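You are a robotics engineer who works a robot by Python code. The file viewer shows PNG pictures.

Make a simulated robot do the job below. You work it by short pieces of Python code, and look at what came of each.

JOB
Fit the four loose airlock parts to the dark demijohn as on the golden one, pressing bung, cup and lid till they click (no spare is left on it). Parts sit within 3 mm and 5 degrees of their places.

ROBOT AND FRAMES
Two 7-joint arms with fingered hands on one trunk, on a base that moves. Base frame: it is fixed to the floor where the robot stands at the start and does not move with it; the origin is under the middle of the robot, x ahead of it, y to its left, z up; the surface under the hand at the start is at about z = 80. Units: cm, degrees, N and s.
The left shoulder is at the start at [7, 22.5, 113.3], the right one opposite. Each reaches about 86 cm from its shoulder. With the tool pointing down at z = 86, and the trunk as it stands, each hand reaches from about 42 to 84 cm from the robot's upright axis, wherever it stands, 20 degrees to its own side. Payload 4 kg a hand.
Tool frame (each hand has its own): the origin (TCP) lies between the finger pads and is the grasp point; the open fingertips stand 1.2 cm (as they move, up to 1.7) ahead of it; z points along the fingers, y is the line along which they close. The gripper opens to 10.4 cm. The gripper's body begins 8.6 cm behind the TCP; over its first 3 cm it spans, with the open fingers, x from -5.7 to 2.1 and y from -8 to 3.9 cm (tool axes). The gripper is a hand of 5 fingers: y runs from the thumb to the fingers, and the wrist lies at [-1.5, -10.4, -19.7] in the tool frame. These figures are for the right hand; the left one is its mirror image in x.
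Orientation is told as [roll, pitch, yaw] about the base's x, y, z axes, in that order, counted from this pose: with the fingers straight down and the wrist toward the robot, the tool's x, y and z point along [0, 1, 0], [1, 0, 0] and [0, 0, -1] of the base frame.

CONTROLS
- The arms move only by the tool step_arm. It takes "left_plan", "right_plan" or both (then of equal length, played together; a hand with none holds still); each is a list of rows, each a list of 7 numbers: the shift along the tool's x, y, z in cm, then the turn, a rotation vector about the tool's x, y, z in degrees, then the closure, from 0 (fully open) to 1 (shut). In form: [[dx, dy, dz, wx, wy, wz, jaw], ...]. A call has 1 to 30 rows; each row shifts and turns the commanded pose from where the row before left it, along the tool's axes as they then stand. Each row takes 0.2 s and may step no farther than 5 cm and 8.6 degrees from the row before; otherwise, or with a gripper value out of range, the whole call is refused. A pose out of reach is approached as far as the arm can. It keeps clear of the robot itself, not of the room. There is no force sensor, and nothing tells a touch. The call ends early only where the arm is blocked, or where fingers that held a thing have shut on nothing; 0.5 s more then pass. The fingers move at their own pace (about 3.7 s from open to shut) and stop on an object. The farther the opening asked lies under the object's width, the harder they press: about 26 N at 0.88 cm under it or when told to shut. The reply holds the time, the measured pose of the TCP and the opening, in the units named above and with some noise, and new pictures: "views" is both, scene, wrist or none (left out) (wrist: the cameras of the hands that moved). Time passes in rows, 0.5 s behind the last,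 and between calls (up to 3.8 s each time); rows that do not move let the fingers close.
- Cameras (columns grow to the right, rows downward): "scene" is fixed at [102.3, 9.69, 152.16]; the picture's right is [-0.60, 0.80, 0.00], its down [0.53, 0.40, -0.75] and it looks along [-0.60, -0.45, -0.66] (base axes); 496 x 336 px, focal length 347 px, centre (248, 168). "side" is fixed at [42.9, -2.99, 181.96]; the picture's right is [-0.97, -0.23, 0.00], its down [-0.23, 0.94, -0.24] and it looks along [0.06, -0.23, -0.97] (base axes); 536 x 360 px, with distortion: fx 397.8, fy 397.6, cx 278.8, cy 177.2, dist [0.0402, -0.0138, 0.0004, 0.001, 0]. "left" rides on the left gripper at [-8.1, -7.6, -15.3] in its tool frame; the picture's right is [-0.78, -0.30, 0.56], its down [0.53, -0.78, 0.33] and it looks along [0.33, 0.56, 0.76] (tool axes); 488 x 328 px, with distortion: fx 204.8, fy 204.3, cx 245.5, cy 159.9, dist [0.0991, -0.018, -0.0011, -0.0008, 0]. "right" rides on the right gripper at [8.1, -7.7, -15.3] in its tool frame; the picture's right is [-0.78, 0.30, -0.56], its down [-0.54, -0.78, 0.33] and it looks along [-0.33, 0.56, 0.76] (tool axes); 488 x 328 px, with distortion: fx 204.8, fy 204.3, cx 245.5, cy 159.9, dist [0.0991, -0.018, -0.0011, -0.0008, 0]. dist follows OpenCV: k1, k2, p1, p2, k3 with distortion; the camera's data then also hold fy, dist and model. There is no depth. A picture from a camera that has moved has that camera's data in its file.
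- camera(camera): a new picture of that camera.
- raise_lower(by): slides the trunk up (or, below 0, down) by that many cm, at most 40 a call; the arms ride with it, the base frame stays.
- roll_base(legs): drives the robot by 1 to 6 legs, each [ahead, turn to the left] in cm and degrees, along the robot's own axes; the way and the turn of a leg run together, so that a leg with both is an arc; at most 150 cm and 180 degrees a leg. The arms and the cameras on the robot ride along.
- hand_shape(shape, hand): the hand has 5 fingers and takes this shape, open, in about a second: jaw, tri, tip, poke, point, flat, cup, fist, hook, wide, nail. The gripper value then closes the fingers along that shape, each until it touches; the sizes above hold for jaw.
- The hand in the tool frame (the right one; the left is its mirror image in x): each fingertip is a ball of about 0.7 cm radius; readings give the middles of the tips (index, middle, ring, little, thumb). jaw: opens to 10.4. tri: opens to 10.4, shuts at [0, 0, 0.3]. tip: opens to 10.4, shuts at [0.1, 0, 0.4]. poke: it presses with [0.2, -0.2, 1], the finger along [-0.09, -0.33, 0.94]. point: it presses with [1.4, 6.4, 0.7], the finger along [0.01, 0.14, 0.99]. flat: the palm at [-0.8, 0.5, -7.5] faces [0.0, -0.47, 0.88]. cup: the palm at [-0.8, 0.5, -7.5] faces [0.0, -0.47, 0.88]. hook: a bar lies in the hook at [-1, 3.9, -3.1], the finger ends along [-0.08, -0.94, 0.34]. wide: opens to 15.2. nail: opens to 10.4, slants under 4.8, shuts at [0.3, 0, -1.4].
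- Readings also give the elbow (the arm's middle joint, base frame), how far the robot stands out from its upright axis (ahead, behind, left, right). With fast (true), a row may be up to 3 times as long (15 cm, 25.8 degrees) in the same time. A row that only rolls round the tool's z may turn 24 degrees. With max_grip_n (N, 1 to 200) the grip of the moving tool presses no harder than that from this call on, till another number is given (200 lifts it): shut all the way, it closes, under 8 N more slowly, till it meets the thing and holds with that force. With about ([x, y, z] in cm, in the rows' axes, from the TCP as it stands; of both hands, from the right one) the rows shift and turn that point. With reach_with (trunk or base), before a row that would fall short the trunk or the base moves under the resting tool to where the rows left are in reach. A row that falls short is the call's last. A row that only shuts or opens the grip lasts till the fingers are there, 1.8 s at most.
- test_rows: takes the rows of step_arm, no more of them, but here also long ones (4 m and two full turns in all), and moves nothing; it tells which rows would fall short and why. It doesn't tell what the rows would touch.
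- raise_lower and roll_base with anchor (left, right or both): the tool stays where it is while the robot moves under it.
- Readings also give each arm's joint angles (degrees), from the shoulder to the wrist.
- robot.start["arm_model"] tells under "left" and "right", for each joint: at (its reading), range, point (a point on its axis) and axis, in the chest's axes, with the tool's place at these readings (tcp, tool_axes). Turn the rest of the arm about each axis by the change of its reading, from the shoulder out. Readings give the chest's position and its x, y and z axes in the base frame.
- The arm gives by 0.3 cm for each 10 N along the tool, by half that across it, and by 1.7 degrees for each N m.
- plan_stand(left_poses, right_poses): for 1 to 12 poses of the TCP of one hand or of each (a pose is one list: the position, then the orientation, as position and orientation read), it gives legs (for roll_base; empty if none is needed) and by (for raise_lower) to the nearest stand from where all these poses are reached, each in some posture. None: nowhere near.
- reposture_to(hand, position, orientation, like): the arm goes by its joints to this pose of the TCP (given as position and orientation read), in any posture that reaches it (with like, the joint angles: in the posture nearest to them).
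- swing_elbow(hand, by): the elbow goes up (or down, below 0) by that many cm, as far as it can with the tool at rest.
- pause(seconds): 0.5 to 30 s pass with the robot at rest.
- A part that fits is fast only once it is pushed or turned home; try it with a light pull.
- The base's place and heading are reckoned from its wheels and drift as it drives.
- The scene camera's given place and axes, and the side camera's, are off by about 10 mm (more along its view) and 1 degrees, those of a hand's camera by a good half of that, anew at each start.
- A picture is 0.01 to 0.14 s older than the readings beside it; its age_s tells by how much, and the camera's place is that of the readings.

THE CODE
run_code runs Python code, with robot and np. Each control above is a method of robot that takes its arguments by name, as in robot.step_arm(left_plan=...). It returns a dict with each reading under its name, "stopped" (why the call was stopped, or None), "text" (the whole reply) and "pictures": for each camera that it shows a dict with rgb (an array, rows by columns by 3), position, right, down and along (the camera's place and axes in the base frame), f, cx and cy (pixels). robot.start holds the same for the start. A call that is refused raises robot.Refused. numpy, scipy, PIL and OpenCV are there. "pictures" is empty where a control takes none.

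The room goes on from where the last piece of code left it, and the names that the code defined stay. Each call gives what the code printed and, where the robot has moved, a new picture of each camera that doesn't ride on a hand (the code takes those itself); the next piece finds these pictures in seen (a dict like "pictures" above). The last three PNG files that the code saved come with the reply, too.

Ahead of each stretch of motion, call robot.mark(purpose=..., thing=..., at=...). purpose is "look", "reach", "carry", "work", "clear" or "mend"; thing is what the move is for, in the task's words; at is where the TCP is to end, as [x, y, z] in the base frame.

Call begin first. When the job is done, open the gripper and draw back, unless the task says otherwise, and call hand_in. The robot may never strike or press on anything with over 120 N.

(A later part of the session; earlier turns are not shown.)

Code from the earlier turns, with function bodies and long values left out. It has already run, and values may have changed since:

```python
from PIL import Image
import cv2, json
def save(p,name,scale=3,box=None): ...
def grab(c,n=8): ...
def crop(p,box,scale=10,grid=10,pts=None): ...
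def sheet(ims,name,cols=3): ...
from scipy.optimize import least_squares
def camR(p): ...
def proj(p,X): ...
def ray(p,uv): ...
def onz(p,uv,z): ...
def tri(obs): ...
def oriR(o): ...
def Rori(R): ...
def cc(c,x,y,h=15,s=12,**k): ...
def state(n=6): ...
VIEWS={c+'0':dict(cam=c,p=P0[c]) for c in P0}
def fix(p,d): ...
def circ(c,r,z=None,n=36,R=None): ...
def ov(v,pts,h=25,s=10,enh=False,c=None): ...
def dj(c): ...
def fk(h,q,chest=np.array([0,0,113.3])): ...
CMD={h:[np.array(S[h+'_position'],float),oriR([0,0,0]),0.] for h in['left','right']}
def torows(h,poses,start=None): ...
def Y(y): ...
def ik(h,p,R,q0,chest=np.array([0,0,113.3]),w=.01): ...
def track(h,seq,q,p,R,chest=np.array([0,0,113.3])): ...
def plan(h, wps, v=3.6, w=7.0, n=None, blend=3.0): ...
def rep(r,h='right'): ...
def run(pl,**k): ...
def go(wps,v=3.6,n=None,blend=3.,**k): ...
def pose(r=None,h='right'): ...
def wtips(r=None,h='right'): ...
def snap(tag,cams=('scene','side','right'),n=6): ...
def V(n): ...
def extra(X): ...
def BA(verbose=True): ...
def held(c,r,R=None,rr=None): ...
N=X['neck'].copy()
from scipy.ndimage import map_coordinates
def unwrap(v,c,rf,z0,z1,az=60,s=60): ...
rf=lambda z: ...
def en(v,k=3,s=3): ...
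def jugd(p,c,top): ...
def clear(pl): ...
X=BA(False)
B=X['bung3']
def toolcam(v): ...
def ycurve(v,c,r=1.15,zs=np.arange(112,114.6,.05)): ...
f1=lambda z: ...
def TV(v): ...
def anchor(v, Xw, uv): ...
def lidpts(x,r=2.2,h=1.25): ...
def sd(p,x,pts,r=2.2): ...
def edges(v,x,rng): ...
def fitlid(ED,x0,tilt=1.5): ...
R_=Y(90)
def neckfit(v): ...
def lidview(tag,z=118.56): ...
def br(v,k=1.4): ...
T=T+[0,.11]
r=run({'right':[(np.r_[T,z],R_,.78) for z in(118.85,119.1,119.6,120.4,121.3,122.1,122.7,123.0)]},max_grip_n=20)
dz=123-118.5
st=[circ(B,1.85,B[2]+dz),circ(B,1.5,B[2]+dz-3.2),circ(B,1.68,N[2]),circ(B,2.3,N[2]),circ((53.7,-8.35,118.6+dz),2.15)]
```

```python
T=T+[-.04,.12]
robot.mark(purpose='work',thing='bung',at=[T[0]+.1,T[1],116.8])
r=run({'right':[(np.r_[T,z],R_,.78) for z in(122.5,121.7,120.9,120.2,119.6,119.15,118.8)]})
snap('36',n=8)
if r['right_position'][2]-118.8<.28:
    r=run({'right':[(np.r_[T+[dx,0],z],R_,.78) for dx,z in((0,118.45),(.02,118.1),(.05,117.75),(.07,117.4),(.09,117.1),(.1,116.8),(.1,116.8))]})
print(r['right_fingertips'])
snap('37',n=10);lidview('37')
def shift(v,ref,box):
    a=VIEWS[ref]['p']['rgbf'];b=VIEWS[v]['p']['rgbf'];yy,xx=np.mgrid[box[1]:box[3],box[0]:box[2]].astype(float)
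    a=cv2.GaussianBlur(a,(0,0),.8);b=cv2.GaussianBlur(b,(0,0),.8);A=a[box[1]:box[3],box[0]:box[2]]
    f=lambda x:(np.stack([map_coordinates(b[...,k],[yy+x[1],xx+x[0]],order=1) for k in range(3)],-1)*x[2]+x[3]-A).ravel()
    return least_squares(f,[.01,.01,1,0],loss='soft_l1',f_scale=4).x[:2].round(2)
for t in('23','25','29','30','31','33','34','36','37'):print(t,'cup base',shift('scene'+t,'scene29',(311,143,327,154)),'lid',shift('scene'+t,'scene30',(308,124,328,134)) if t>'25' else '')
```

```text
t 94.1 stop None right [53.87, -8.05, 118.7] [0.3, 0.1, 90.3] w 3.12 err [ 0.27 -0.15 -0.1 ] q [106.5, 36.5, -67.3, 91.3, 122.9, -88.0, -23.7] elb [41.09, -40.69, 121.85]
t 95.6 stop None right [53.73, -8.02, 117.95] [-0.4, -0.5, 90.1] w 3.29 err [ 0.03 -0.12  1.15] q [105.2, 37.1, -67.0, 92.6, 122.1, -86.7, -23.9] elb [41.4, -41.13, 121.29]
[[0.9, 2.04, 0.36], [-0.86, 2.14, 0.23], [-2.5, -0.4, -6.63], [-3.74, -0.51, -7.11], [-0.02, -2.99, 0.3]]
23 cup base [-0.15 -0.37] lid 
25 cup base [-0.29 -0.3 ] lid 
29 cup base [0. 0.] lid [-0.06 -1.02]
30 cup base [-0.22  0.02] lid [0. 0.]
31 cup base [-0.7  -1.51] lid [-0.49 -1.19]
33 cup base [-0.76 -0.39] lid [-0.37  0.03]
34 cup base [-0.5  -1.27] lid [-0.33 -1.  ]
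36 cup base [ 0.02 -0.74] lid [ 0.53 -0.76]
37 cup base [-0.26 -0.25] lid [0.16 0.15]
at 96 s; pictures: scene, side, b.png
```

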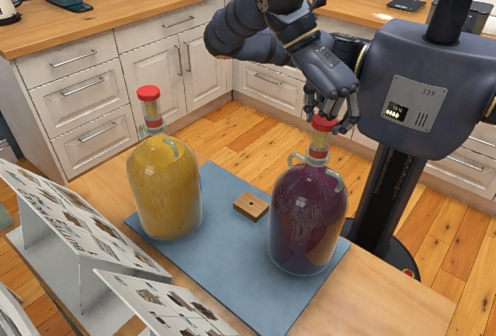

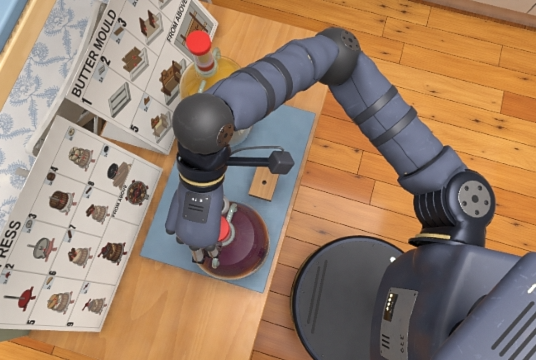

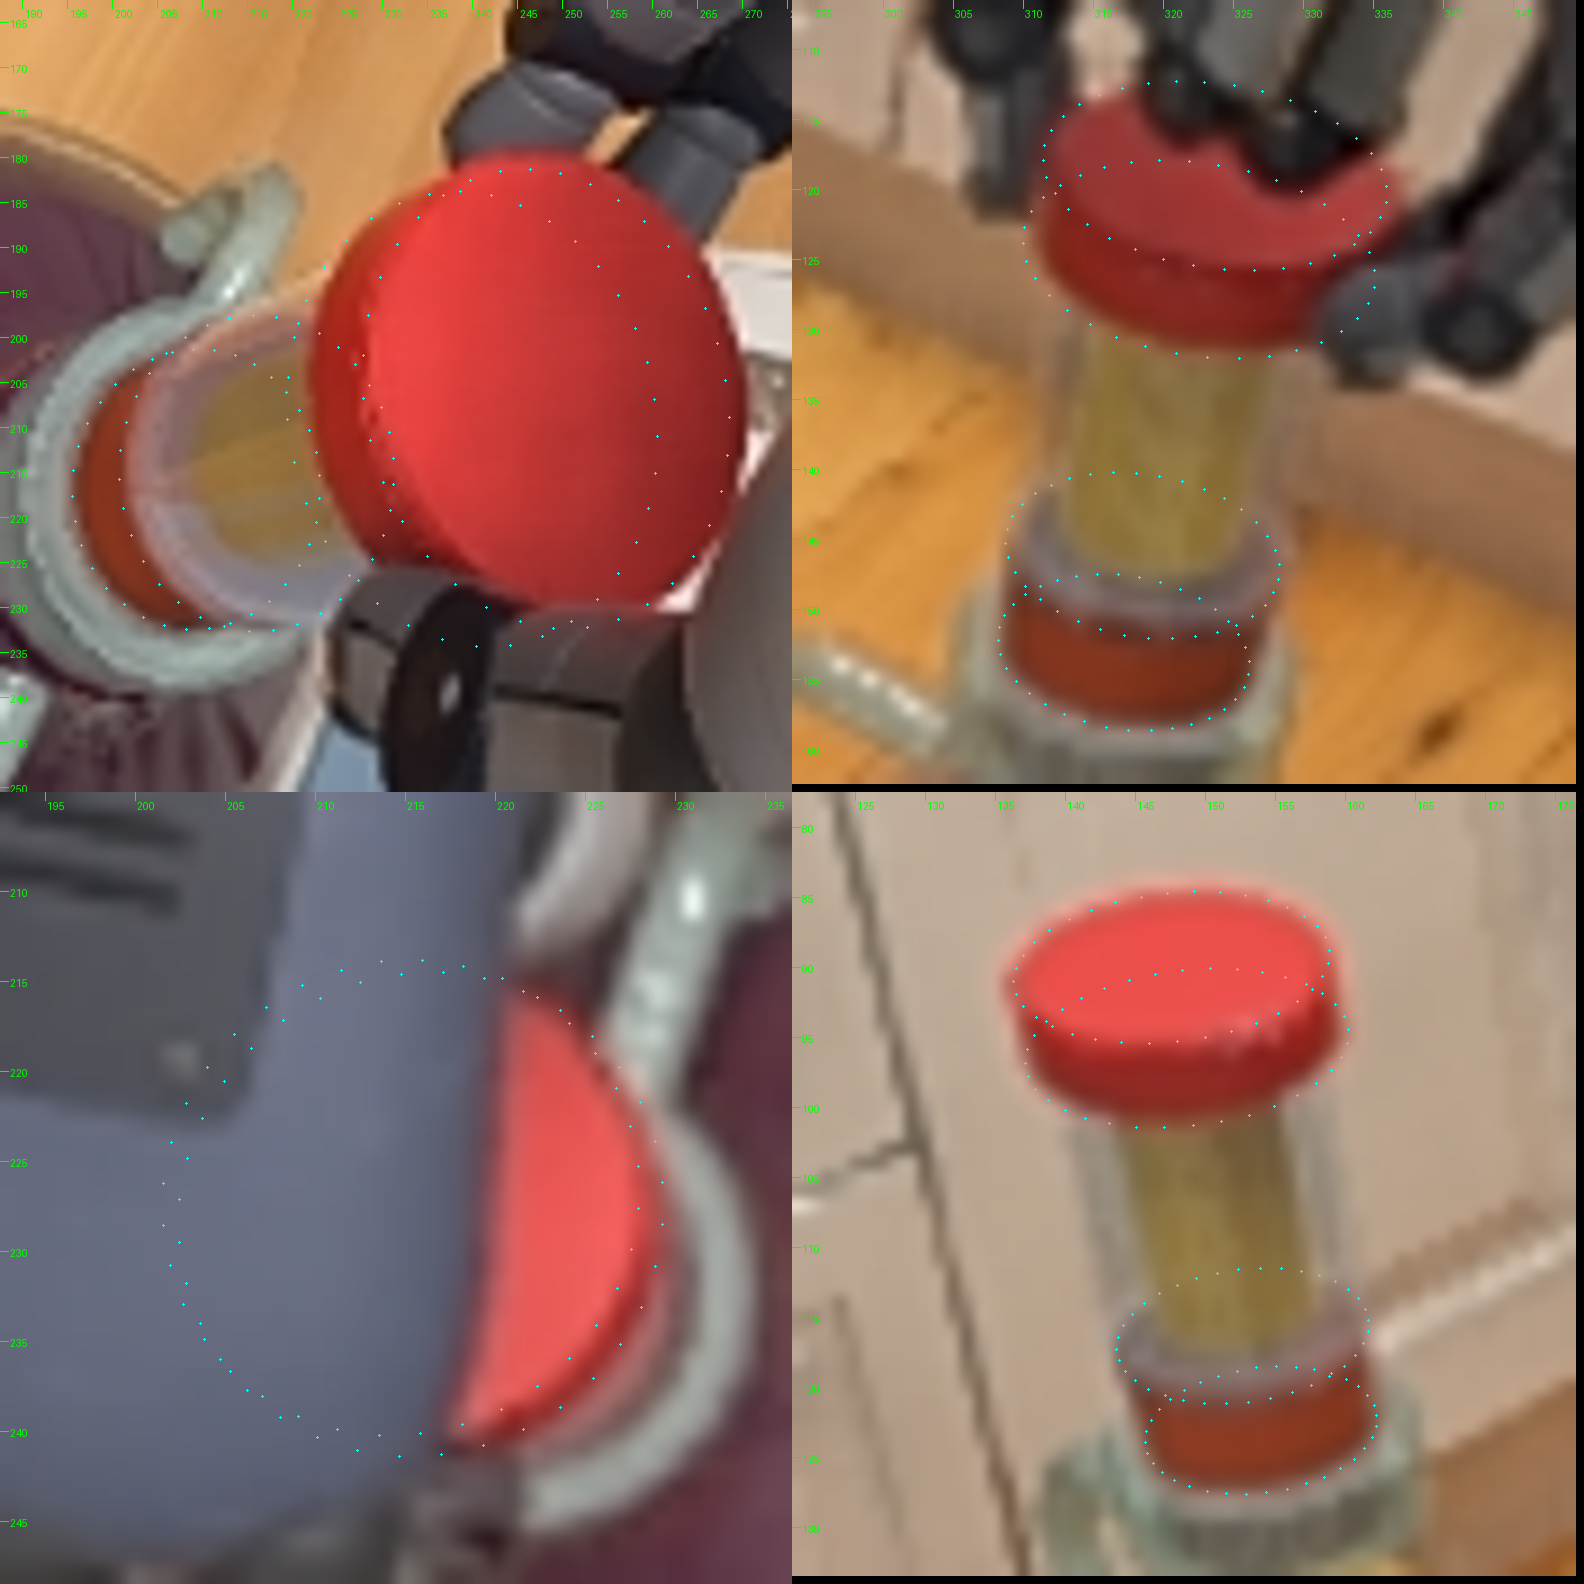

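```python
robot.mark(purpose='work',thing='bung',at=[*T,118.42])
r=run({'right':[(np.r_[T+[dx,0],z],R_,.78) for dx,z in((.07,117.3),(.03,117.75),(0,118.1))]})
snap('38',n=8)
r=run({'right':[(np.r_[T,z],R_,.78) for z in(118.26,118.42)]})
snap('39',n=8)
for t in('36','37','38','39'):print(t,'cup base',shift('scene'+t,'scene29',(311,143,327,154)),'lid',shift('scene'+t,'scene30',(308,124,328,134)),'hand',shift('scene'+t,'scene36',(300,50,345,85)),'neck in hand view',shift('right'+t,'right37',(184,205,197,228)),'cup in hand view',shift('right'+t,'right37',(199,208,206,220)))
lidview('39')
```

```text
t 96.3 stop None right [53.81, -7.92, 118.12] [0.0, 0.0, 90.3] w 3.23 err [ 0.21 -0.02  0.02] q [105.5, 36.7, -66.8, 91.9, 122.3, -87.6, -23.7] elb [41.41, -40.91, 121.66]
t 97.0 stop None right [53.78, -8.1, 118.43] [0.1, 0.1, 90.3] w 3.2 err [ 0.18 -0.2   0.01] q [105.7, 36.5, -66.7, 91.6, 122.4, -88.0, -23.6] elb [41.49, -40.82, 121.61]
36 cup base [ 0.02 -0.74] lid [ 0.53 -0.76] hand [-0.  0.] neck in hand view [-1.75 -0.35] cup in hand view [-1.77 -0.62]
37 cup base [-0.26 -0.25] lid [0.16 0.15] hand [-0.26  3.87] neck in hand view [0. 0.] cup in hand view [-0.  0.]
38 cup base [ 0.   -0.08] lid [0.   0.57] hand [-0.47  3.53] neck in hand view [-1.1  -0.25] cup in hand view [-0.88 -0.67]
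39 cup base [-0.28 -0.93] lid [-0.    0.14] hand [-0.7   2.43] neck in hand view [-1.61 -0.69] cup in hand view [-1.51 -0.64]
at 97 s; pictures: scene, side, b.png
```

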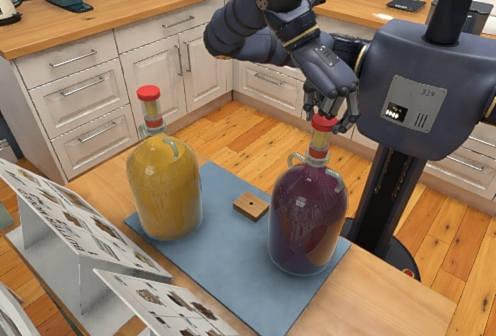

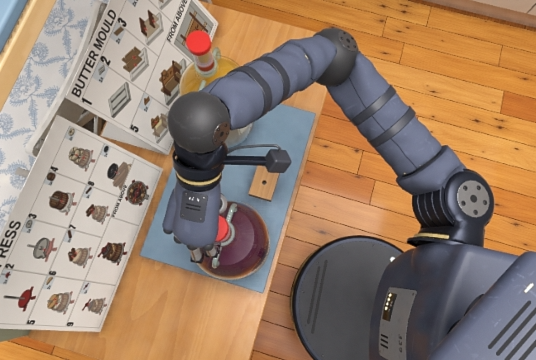

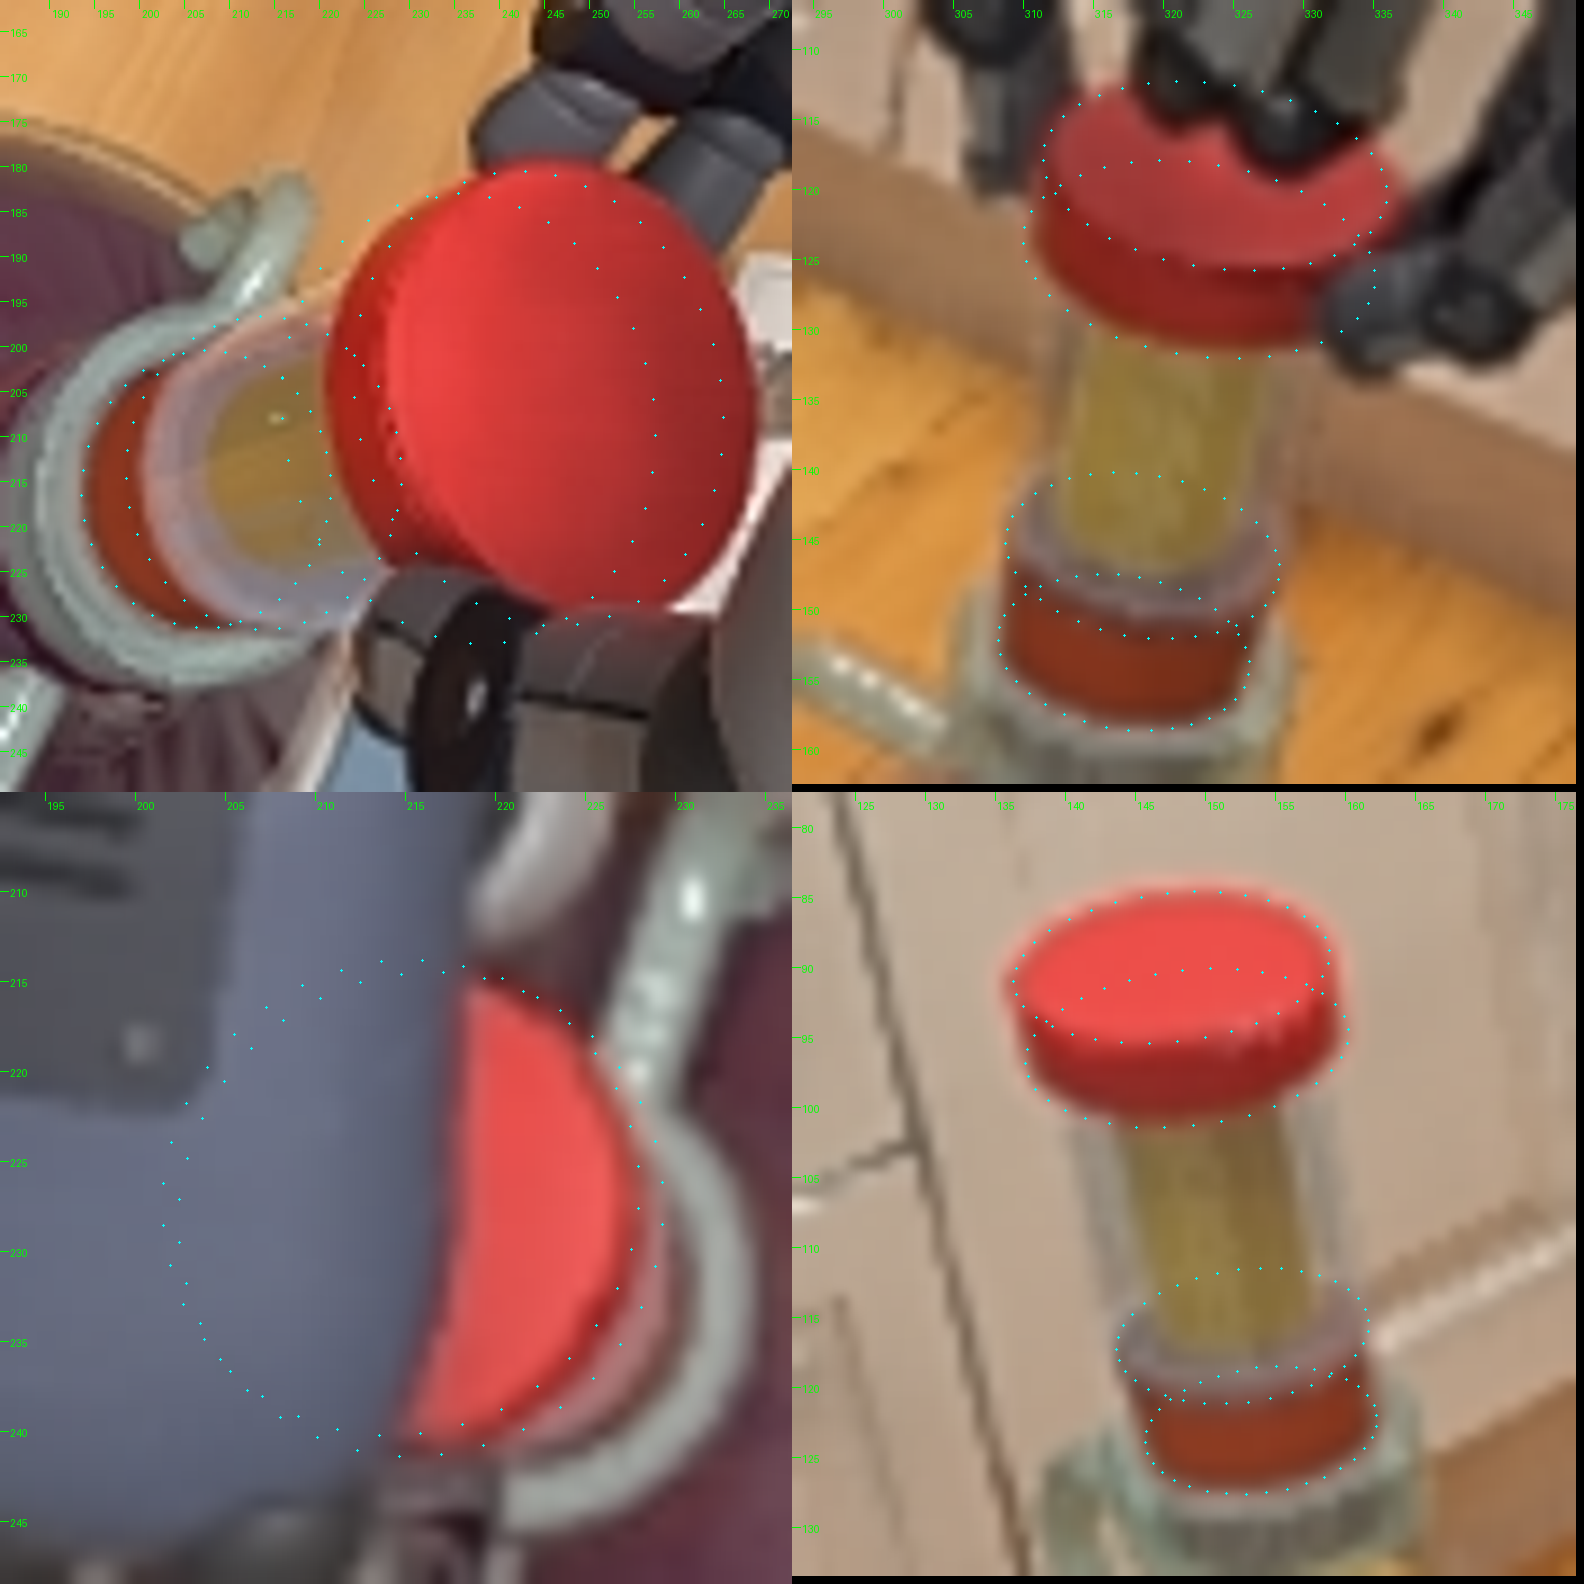

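```python
T=T+[-.1,0]
robot.mark(purpose='work',thing='bung',at=[*T,118.72])
r=run({'right':[(np.r_[T,z],R_,.78) for z in(118.57,118.72)]})
snap('40',n=8)
for t in('38','39','40'):print(t,'cup base',shift('scene'+t,'scene29',(311,143,327,154)),'lid',shift('scene'+t,'scene30',(308,124,328,134)),'hand',shift('scene'+t,'scene36',(300,50,345,85)))
sheet([unwrap(br('scene'+t),N,rf,109.5,114.5,s=120) for t in('37','38','39','40')],'a.png',4)
sheet([cc(br('right'+t),207,214,24,11) for t in('38','39','40')]+[cc(br('scene'+t),318,150,16,16) for t in('38','39','40')],'b.png',3)
```

```text
t 97.6 stop None right [53.57, -8.24, 118.71] [0.1, 0.1, 90.2] w 3.2 err [ 0.07 -0.34 -0.01] q [105.9, 36.6, -66.5, 91.7, 122.6, -88.2, -23.3] elb [41.4, -40.86, 121.75]
38 cup base [ 0.   -0.08] lid [0.   0.57] hand [-0.47  3.53]
39 cup base [-0.28 -0.93] lid [-0.    0.14] hand [-0.7   2.43]
40 cup base [-0.24 -1.91] lid [ 0.49 -1.73] hand [-0.11  0.27]
at 98 s; pictures: scene, side, a.png, b.png
```

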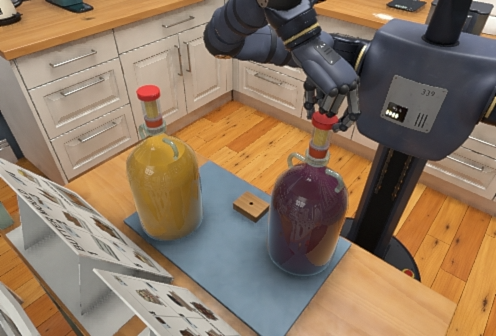

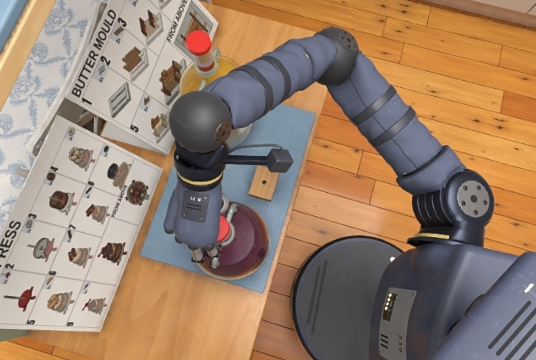

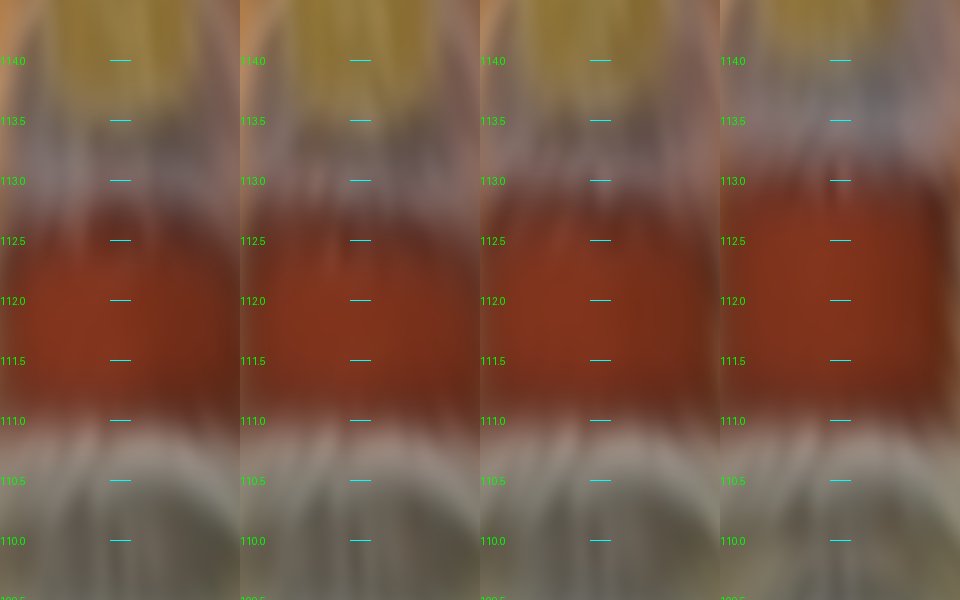

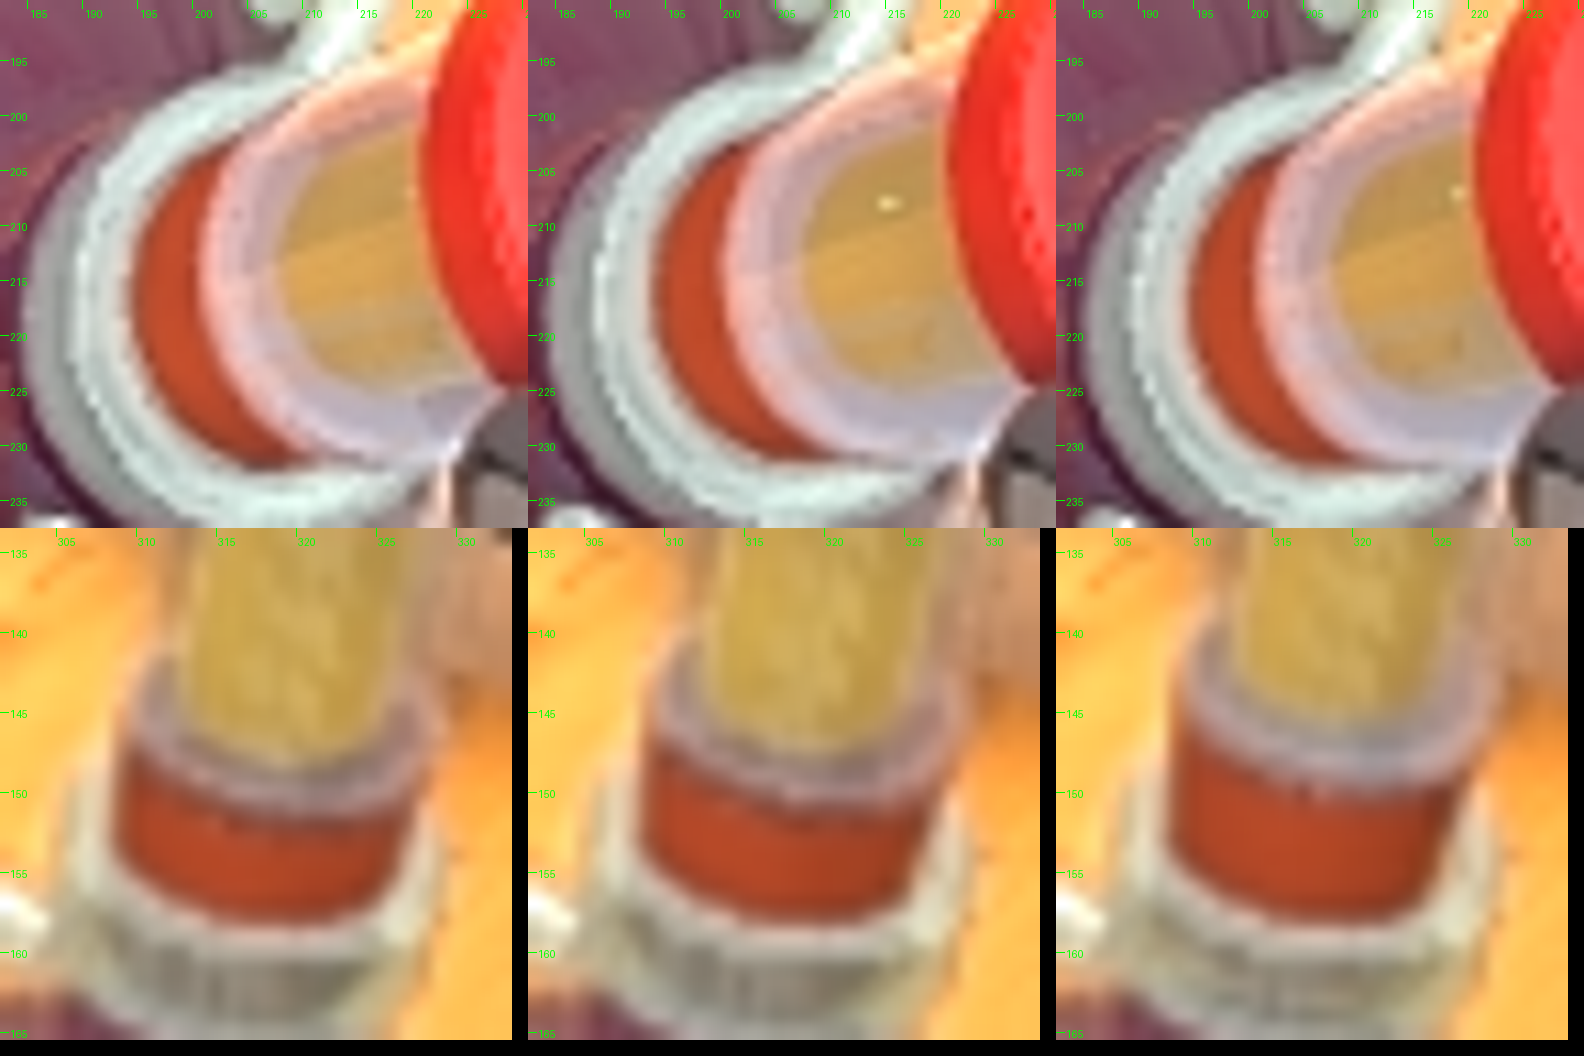

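```python
T=np.array([53.53,-7.96])
robot.mark(purpose='mend',thing='bung',at=[*T,118.1])
r=run({'right':[(np.r_[T,z],R_,.78) for z in(119.2,120.0,120.8,121.3,121.5,121.1,120.4,119.7,119.1,118.6,118.3,118.1)]})
r=run({'right':[(np.r_[T,118.1],R_,.62),(np.r_[T,118.1],R_,.40),(np.r_[T,119.2],R_,.38),(np.r_[T,121],R_,.36),(np.r_[T,122.5],R_,.36)]})
snap('41',n=8);lidview('41')
RB=oriR([50,0,40]);dirB=np.array([-np.sin(np.radians(40)),np.cos(np.radians(40)),0])
PB=np.array([53.70,-8.35,112.35])-np.array([.1,-.13,.1])-.33*dirB
wp=[(PB-3*dirB+[0,0,10],oriR([40,0,50]),.36),(PB-2.5*dirB+[0,0,4],RB,.36),(PB-.8*dirB+[0,0,1],RB,.42)]
pl=plan('right',wp,blend=1.5);print(len(pl),PB)
print(robot.test_rows(right_plan=torows('right',pl+[(PB-[0,0,1.5],RB,.4)]))['text'])
track('right',wp,np.array(r['right_joint angles']),*CMD['right'][:2],np.array([8,0,113.3]))
```

```text
t 100.4 stop None right [53.77, -8.05, 118.53] [-0.1, -0.4, 90.0] w 2.84 err [ 0.24 -0.09  0.43] q [105.9, 36.8, -66.9, 91.9, 122.5, -87.5, -23.6] elb [41.57, -40.92, 121.41]
t 103.1 stop None right [53.75, -7.96, 122.46] [0.2, 0.0, 90.3] w 6.47 err [ 0.22  0.   -0.04] q [109.7, 33.6, -65.1, 85.4, 124.1, -92.6, -23.2] elb [41.84, -39.51, 123.79]
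14 [ 53.81211991  -8.47279467 112.25      ]
every row is in reach
right fingertips at the last pose, as now bent (base frame): [[56.5, -5.4, 111.2], [57.2, -6.3, 109.9], [57.3, -13.6, 112.4], [58.0, -14.6, 112.0], [50.7, -11.1, 110.5]]
[ 55.74048274 -10.770928   122.25      ] [40.  0. 50.] e0.00 [104.  44. -69.  83. 134. -82.  15.] elb [ 39. -44. 120.] wr [ 60. -28. 136.]
[ 55.41908894 -10.38790577 116.25      ] [50.  0. 40.] e0.00 [ 95.  54. -71.  96. 134. -66.  22.] elb [ 36. -48. 116.] wr [ 58. -29. 128.]
[ 54.32635     -9.08563022 113.25      ] [50.  0. 40.] e0.00 [ 92.  55. -72. 102. 132. -62.  22.] elb [ 35. -48. 115.] wr [ 57. -28. 125.]
at 103 s; pictures: scene, side, b.png
```

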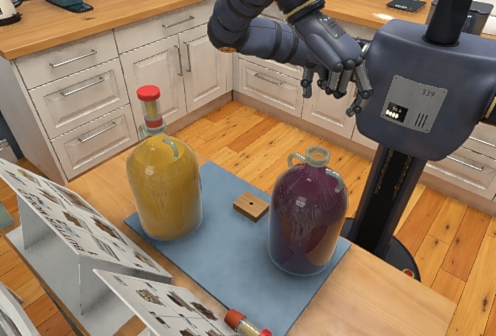

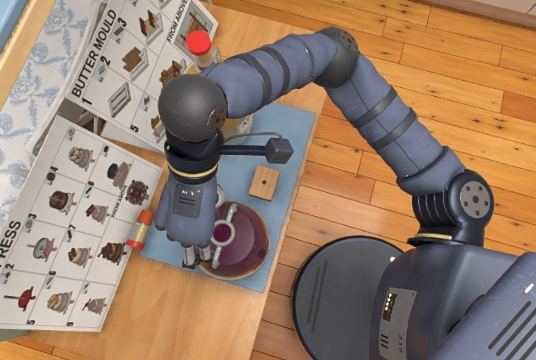

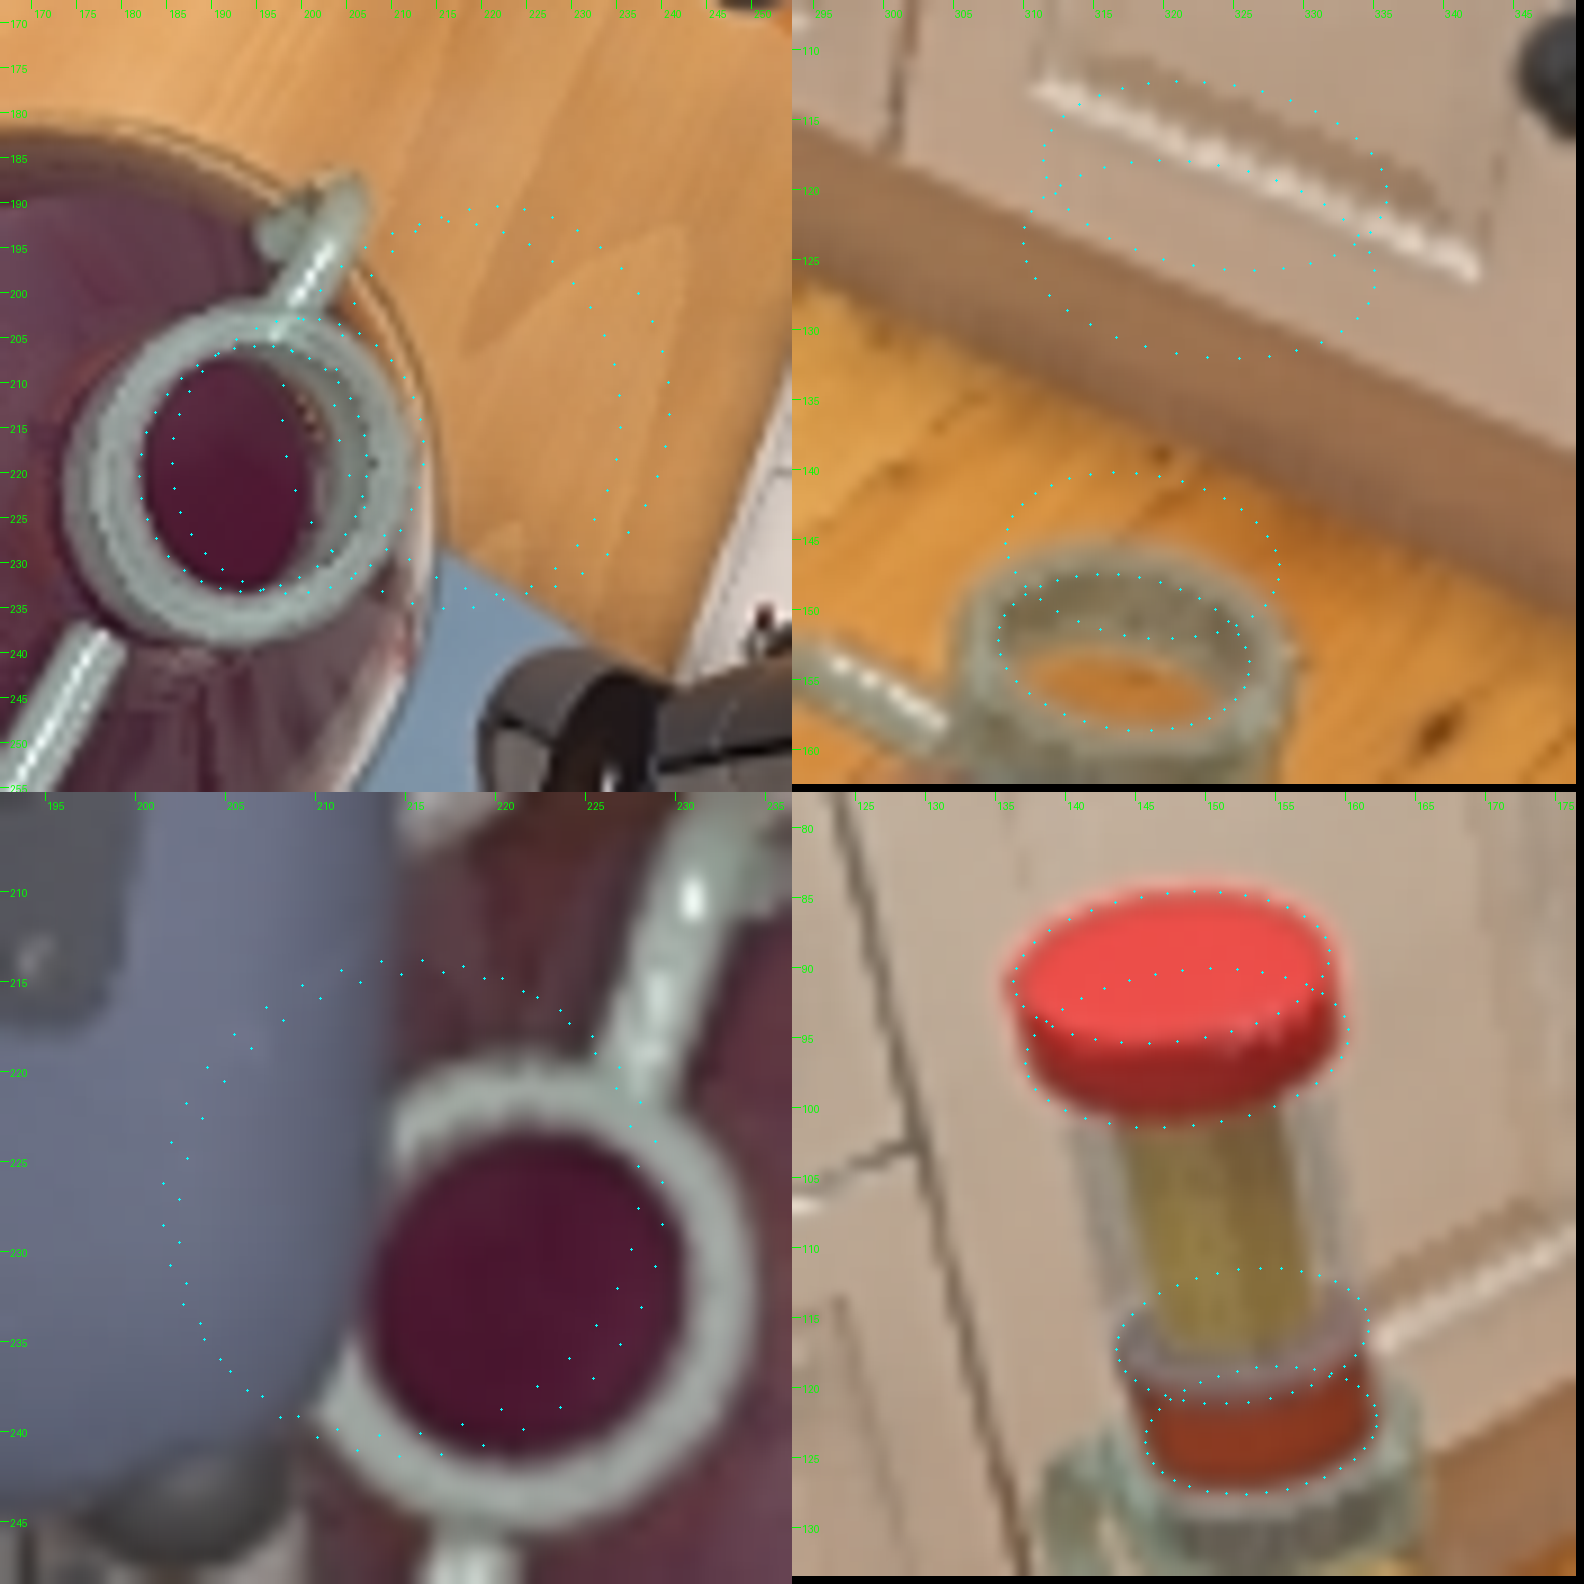

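```python
snap('42',cams=('scene','side','right','left'),n=10)
sheet([cc(V('scene42'),248,314,30,13),cc(V('side42'),140,230,30,13)],'a.png',2)
im=Image.new('RGB',(976,1312))
im.paste(Image.fromarray(V('left42')['rgb']).resize((976,656),Image.LANCZOS),(0,0))
im.paste(Image.fromarray(V('right42')['rgb']).resize((976,656),Image.LANCZOS),(0,656));im.save('b.png')
d=np.abs(V('side42')['rgbf']-V('side1')['rgbf']).max(-1);d2=np.abs(V('scene42')['rgbf']-V('scene1')['rgbf']).max(-1)
sheet([Image.fromarray(np.clip(x*3,0,255).astype(np.uint8)).convert('RGB') for x in(d,d2)],'c.png',2)
```

```text
at 103 s; pictures: a.png, b.png, c.png
```

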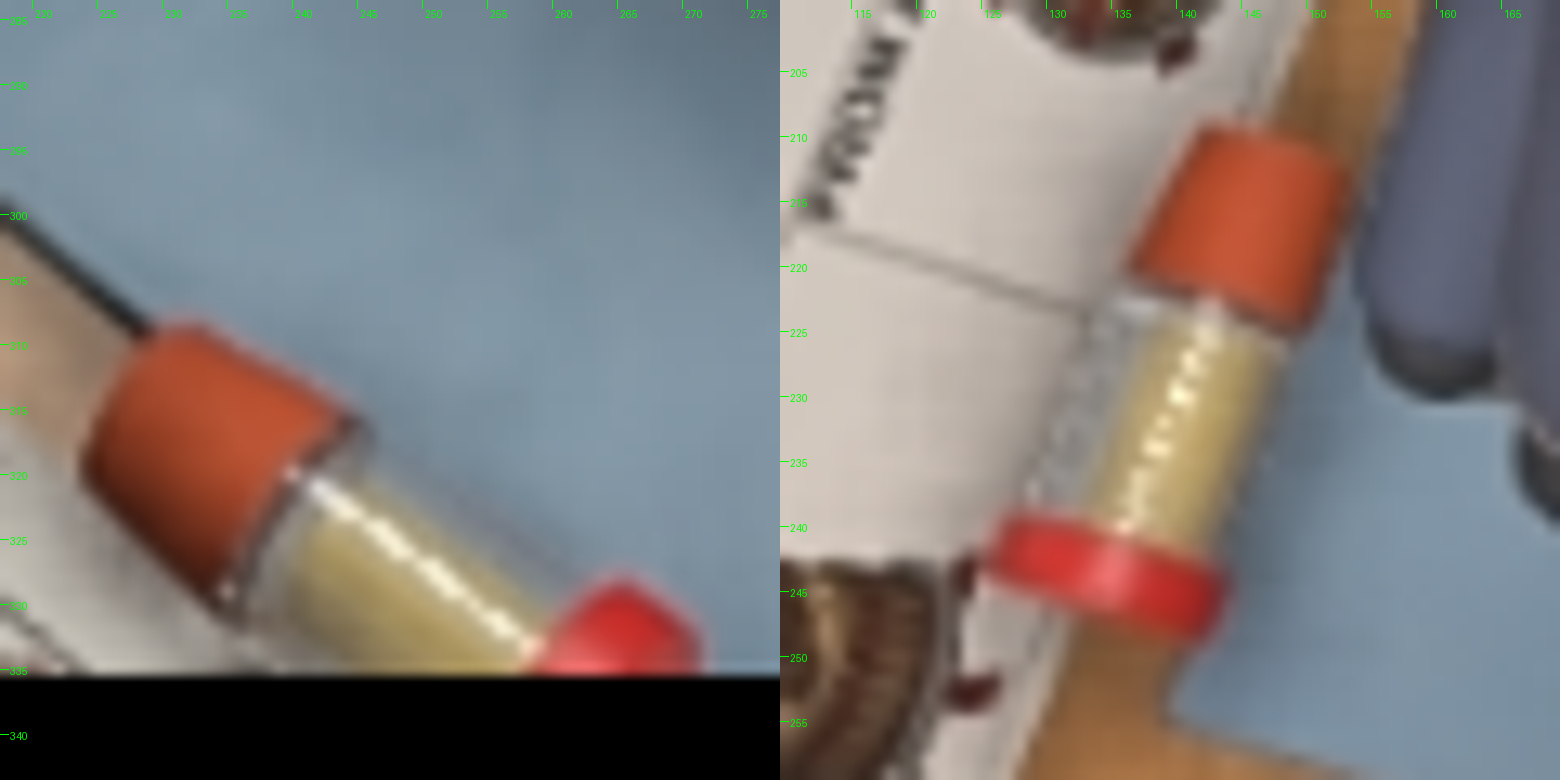

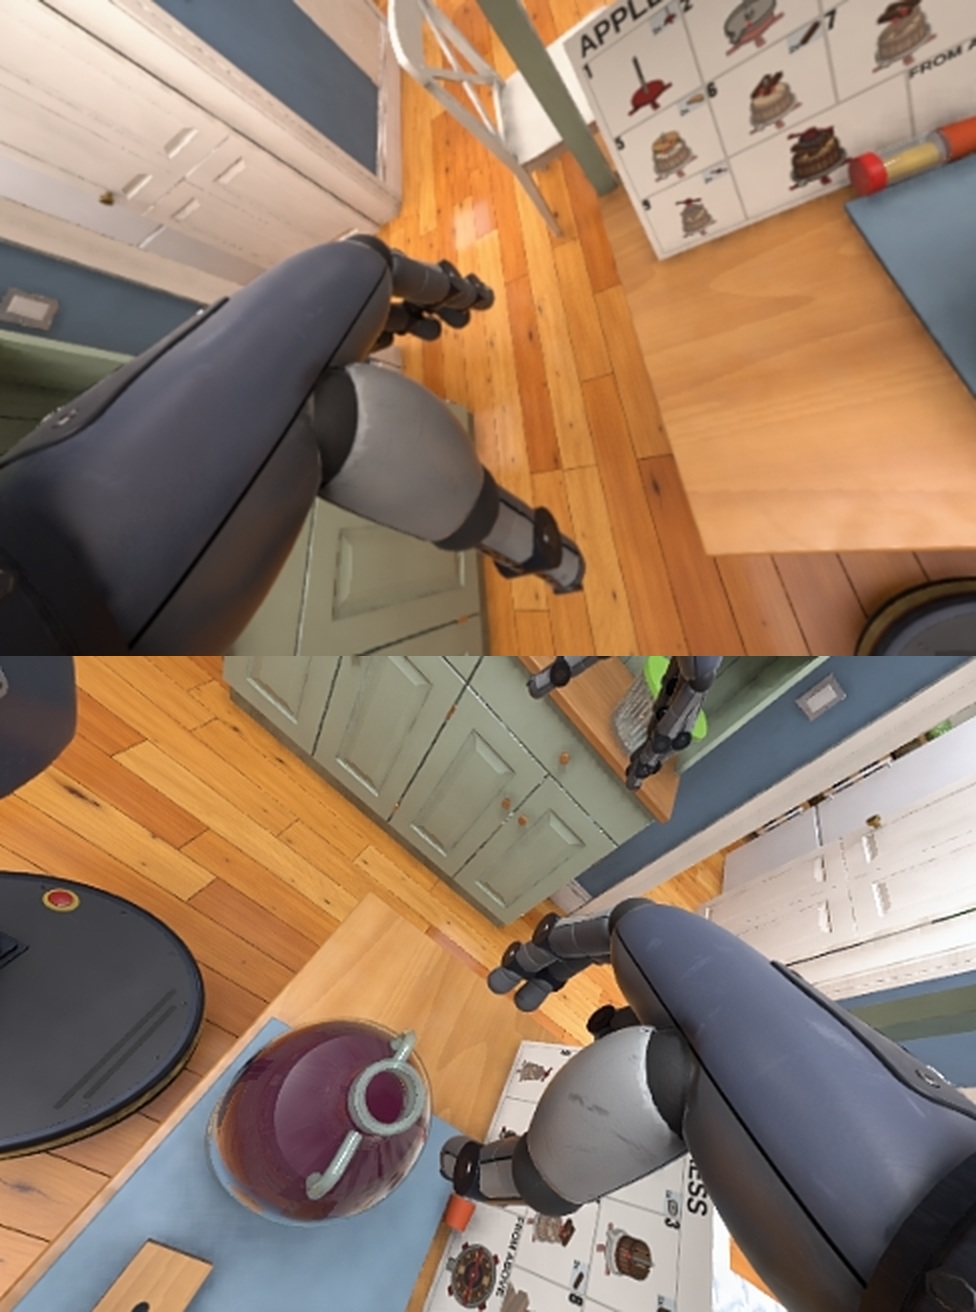

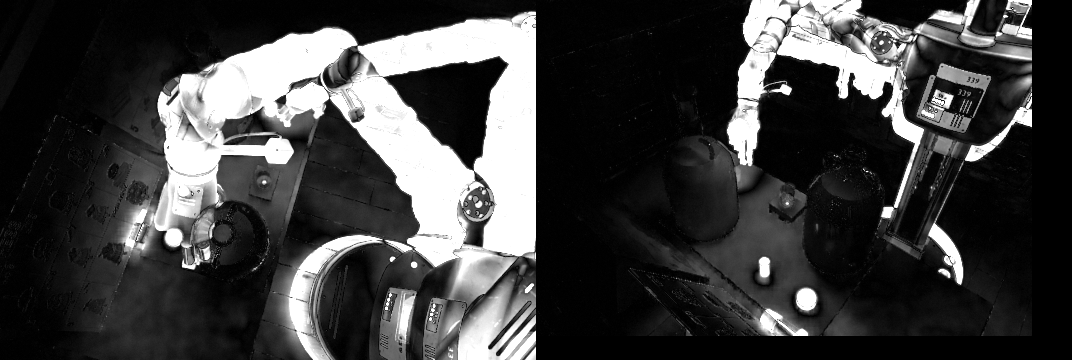

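```python
def basis(a):
    a=a/np.linalg.norm(a);u=np.cross(a,[0,0,1.] if abs(a[2])<.9 else [1.,0,0]);u/=np.linalg.norm(u);return np.stack([u,np.cross(a,u),a],1)
def stack(c,a,n=28):
    R=basis(np.array(a,float));a=R[:,2]
    return [circ(c+a*s,r_,n=n,R=R) for s,r_ in((-3.2,1.5),(0,1.85),(4.8,2.2),(6.0,2.17))]
p=V('side42')
for z in(82.0,82.3,82.6):print(z,[onz(p,uv,z).round(2) for uv in((147.8,211.0),(142.8,222.6),(133.8,246.6))])
print(tri([(p,(142.8,222.6)),(V('scene42'),(240,323.2))]))
c0=onz(p,(142.8,222.6),82.3);c1=onz(p,(133.8,246.6),82.65);A0=(c1-c0)/np.linalg.norm(c1-c0);print(c0,A0)
s3=onz(p,(100.3,331.3),80.45);s2=X['s2'];st_=tri([(V('scene0'),(93.5,269)),(V('side0'),(57,115))])[0];print(s2,s3,st_)
nS=np.cross(s3-s2,st_-s2);nS/=np.linalg.norm(nS);nS*=-np.sign(nS[0]);print(nS,'gap bung',(c0-s2)@nS-1.85,'lid',(c1-s2)@nS-2.2)
sheet([ov('side42',stack(c0,A0),30,12),ov('scene42',stack(c0,A0),30,12),ov('left42',stack(c0,A0),45,8),ov('right42',stack(c0,A0),30,12)],'a.png',2)
```

```text
82.0 [array([ 77.66, -11.5 ,  82.  ]), array([77.99, -8.4 , 82.  ]), array([78.31, -2.22, 82.  ])]
82.3 [array([ 77.56, -11.47,  82.3 ]), array([77.88, -8.39, 82.3 ]), array([78.2 , -2.22, 82.3 ])]
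82.6 [array([ 77.46, -11.45,  82.6 ]), array([77.77, -8.37, 82.6 ]), array([78.09, -2.22, 82.6 ])]
(array([77.78867582, -8.34237088, 82.52610738]), [array([0. , 0.1]), array([-0.1, -0.1])])
[77.87941017 -8.3853234  82.3       ] [0.031536   0.99789504 0.0566654 ]
[ 77.8350744  -23.4076066   80.45092808] [80.2810378  18.48847005 80.45      ] [ 92.93673722 -24.23002257 106.16477914]
[-0.86049575  0.05024842  0.50697353] gap bung -0.19587423898695322 lid -0.22633412143451048
at 103 s; pictures: a.png
```

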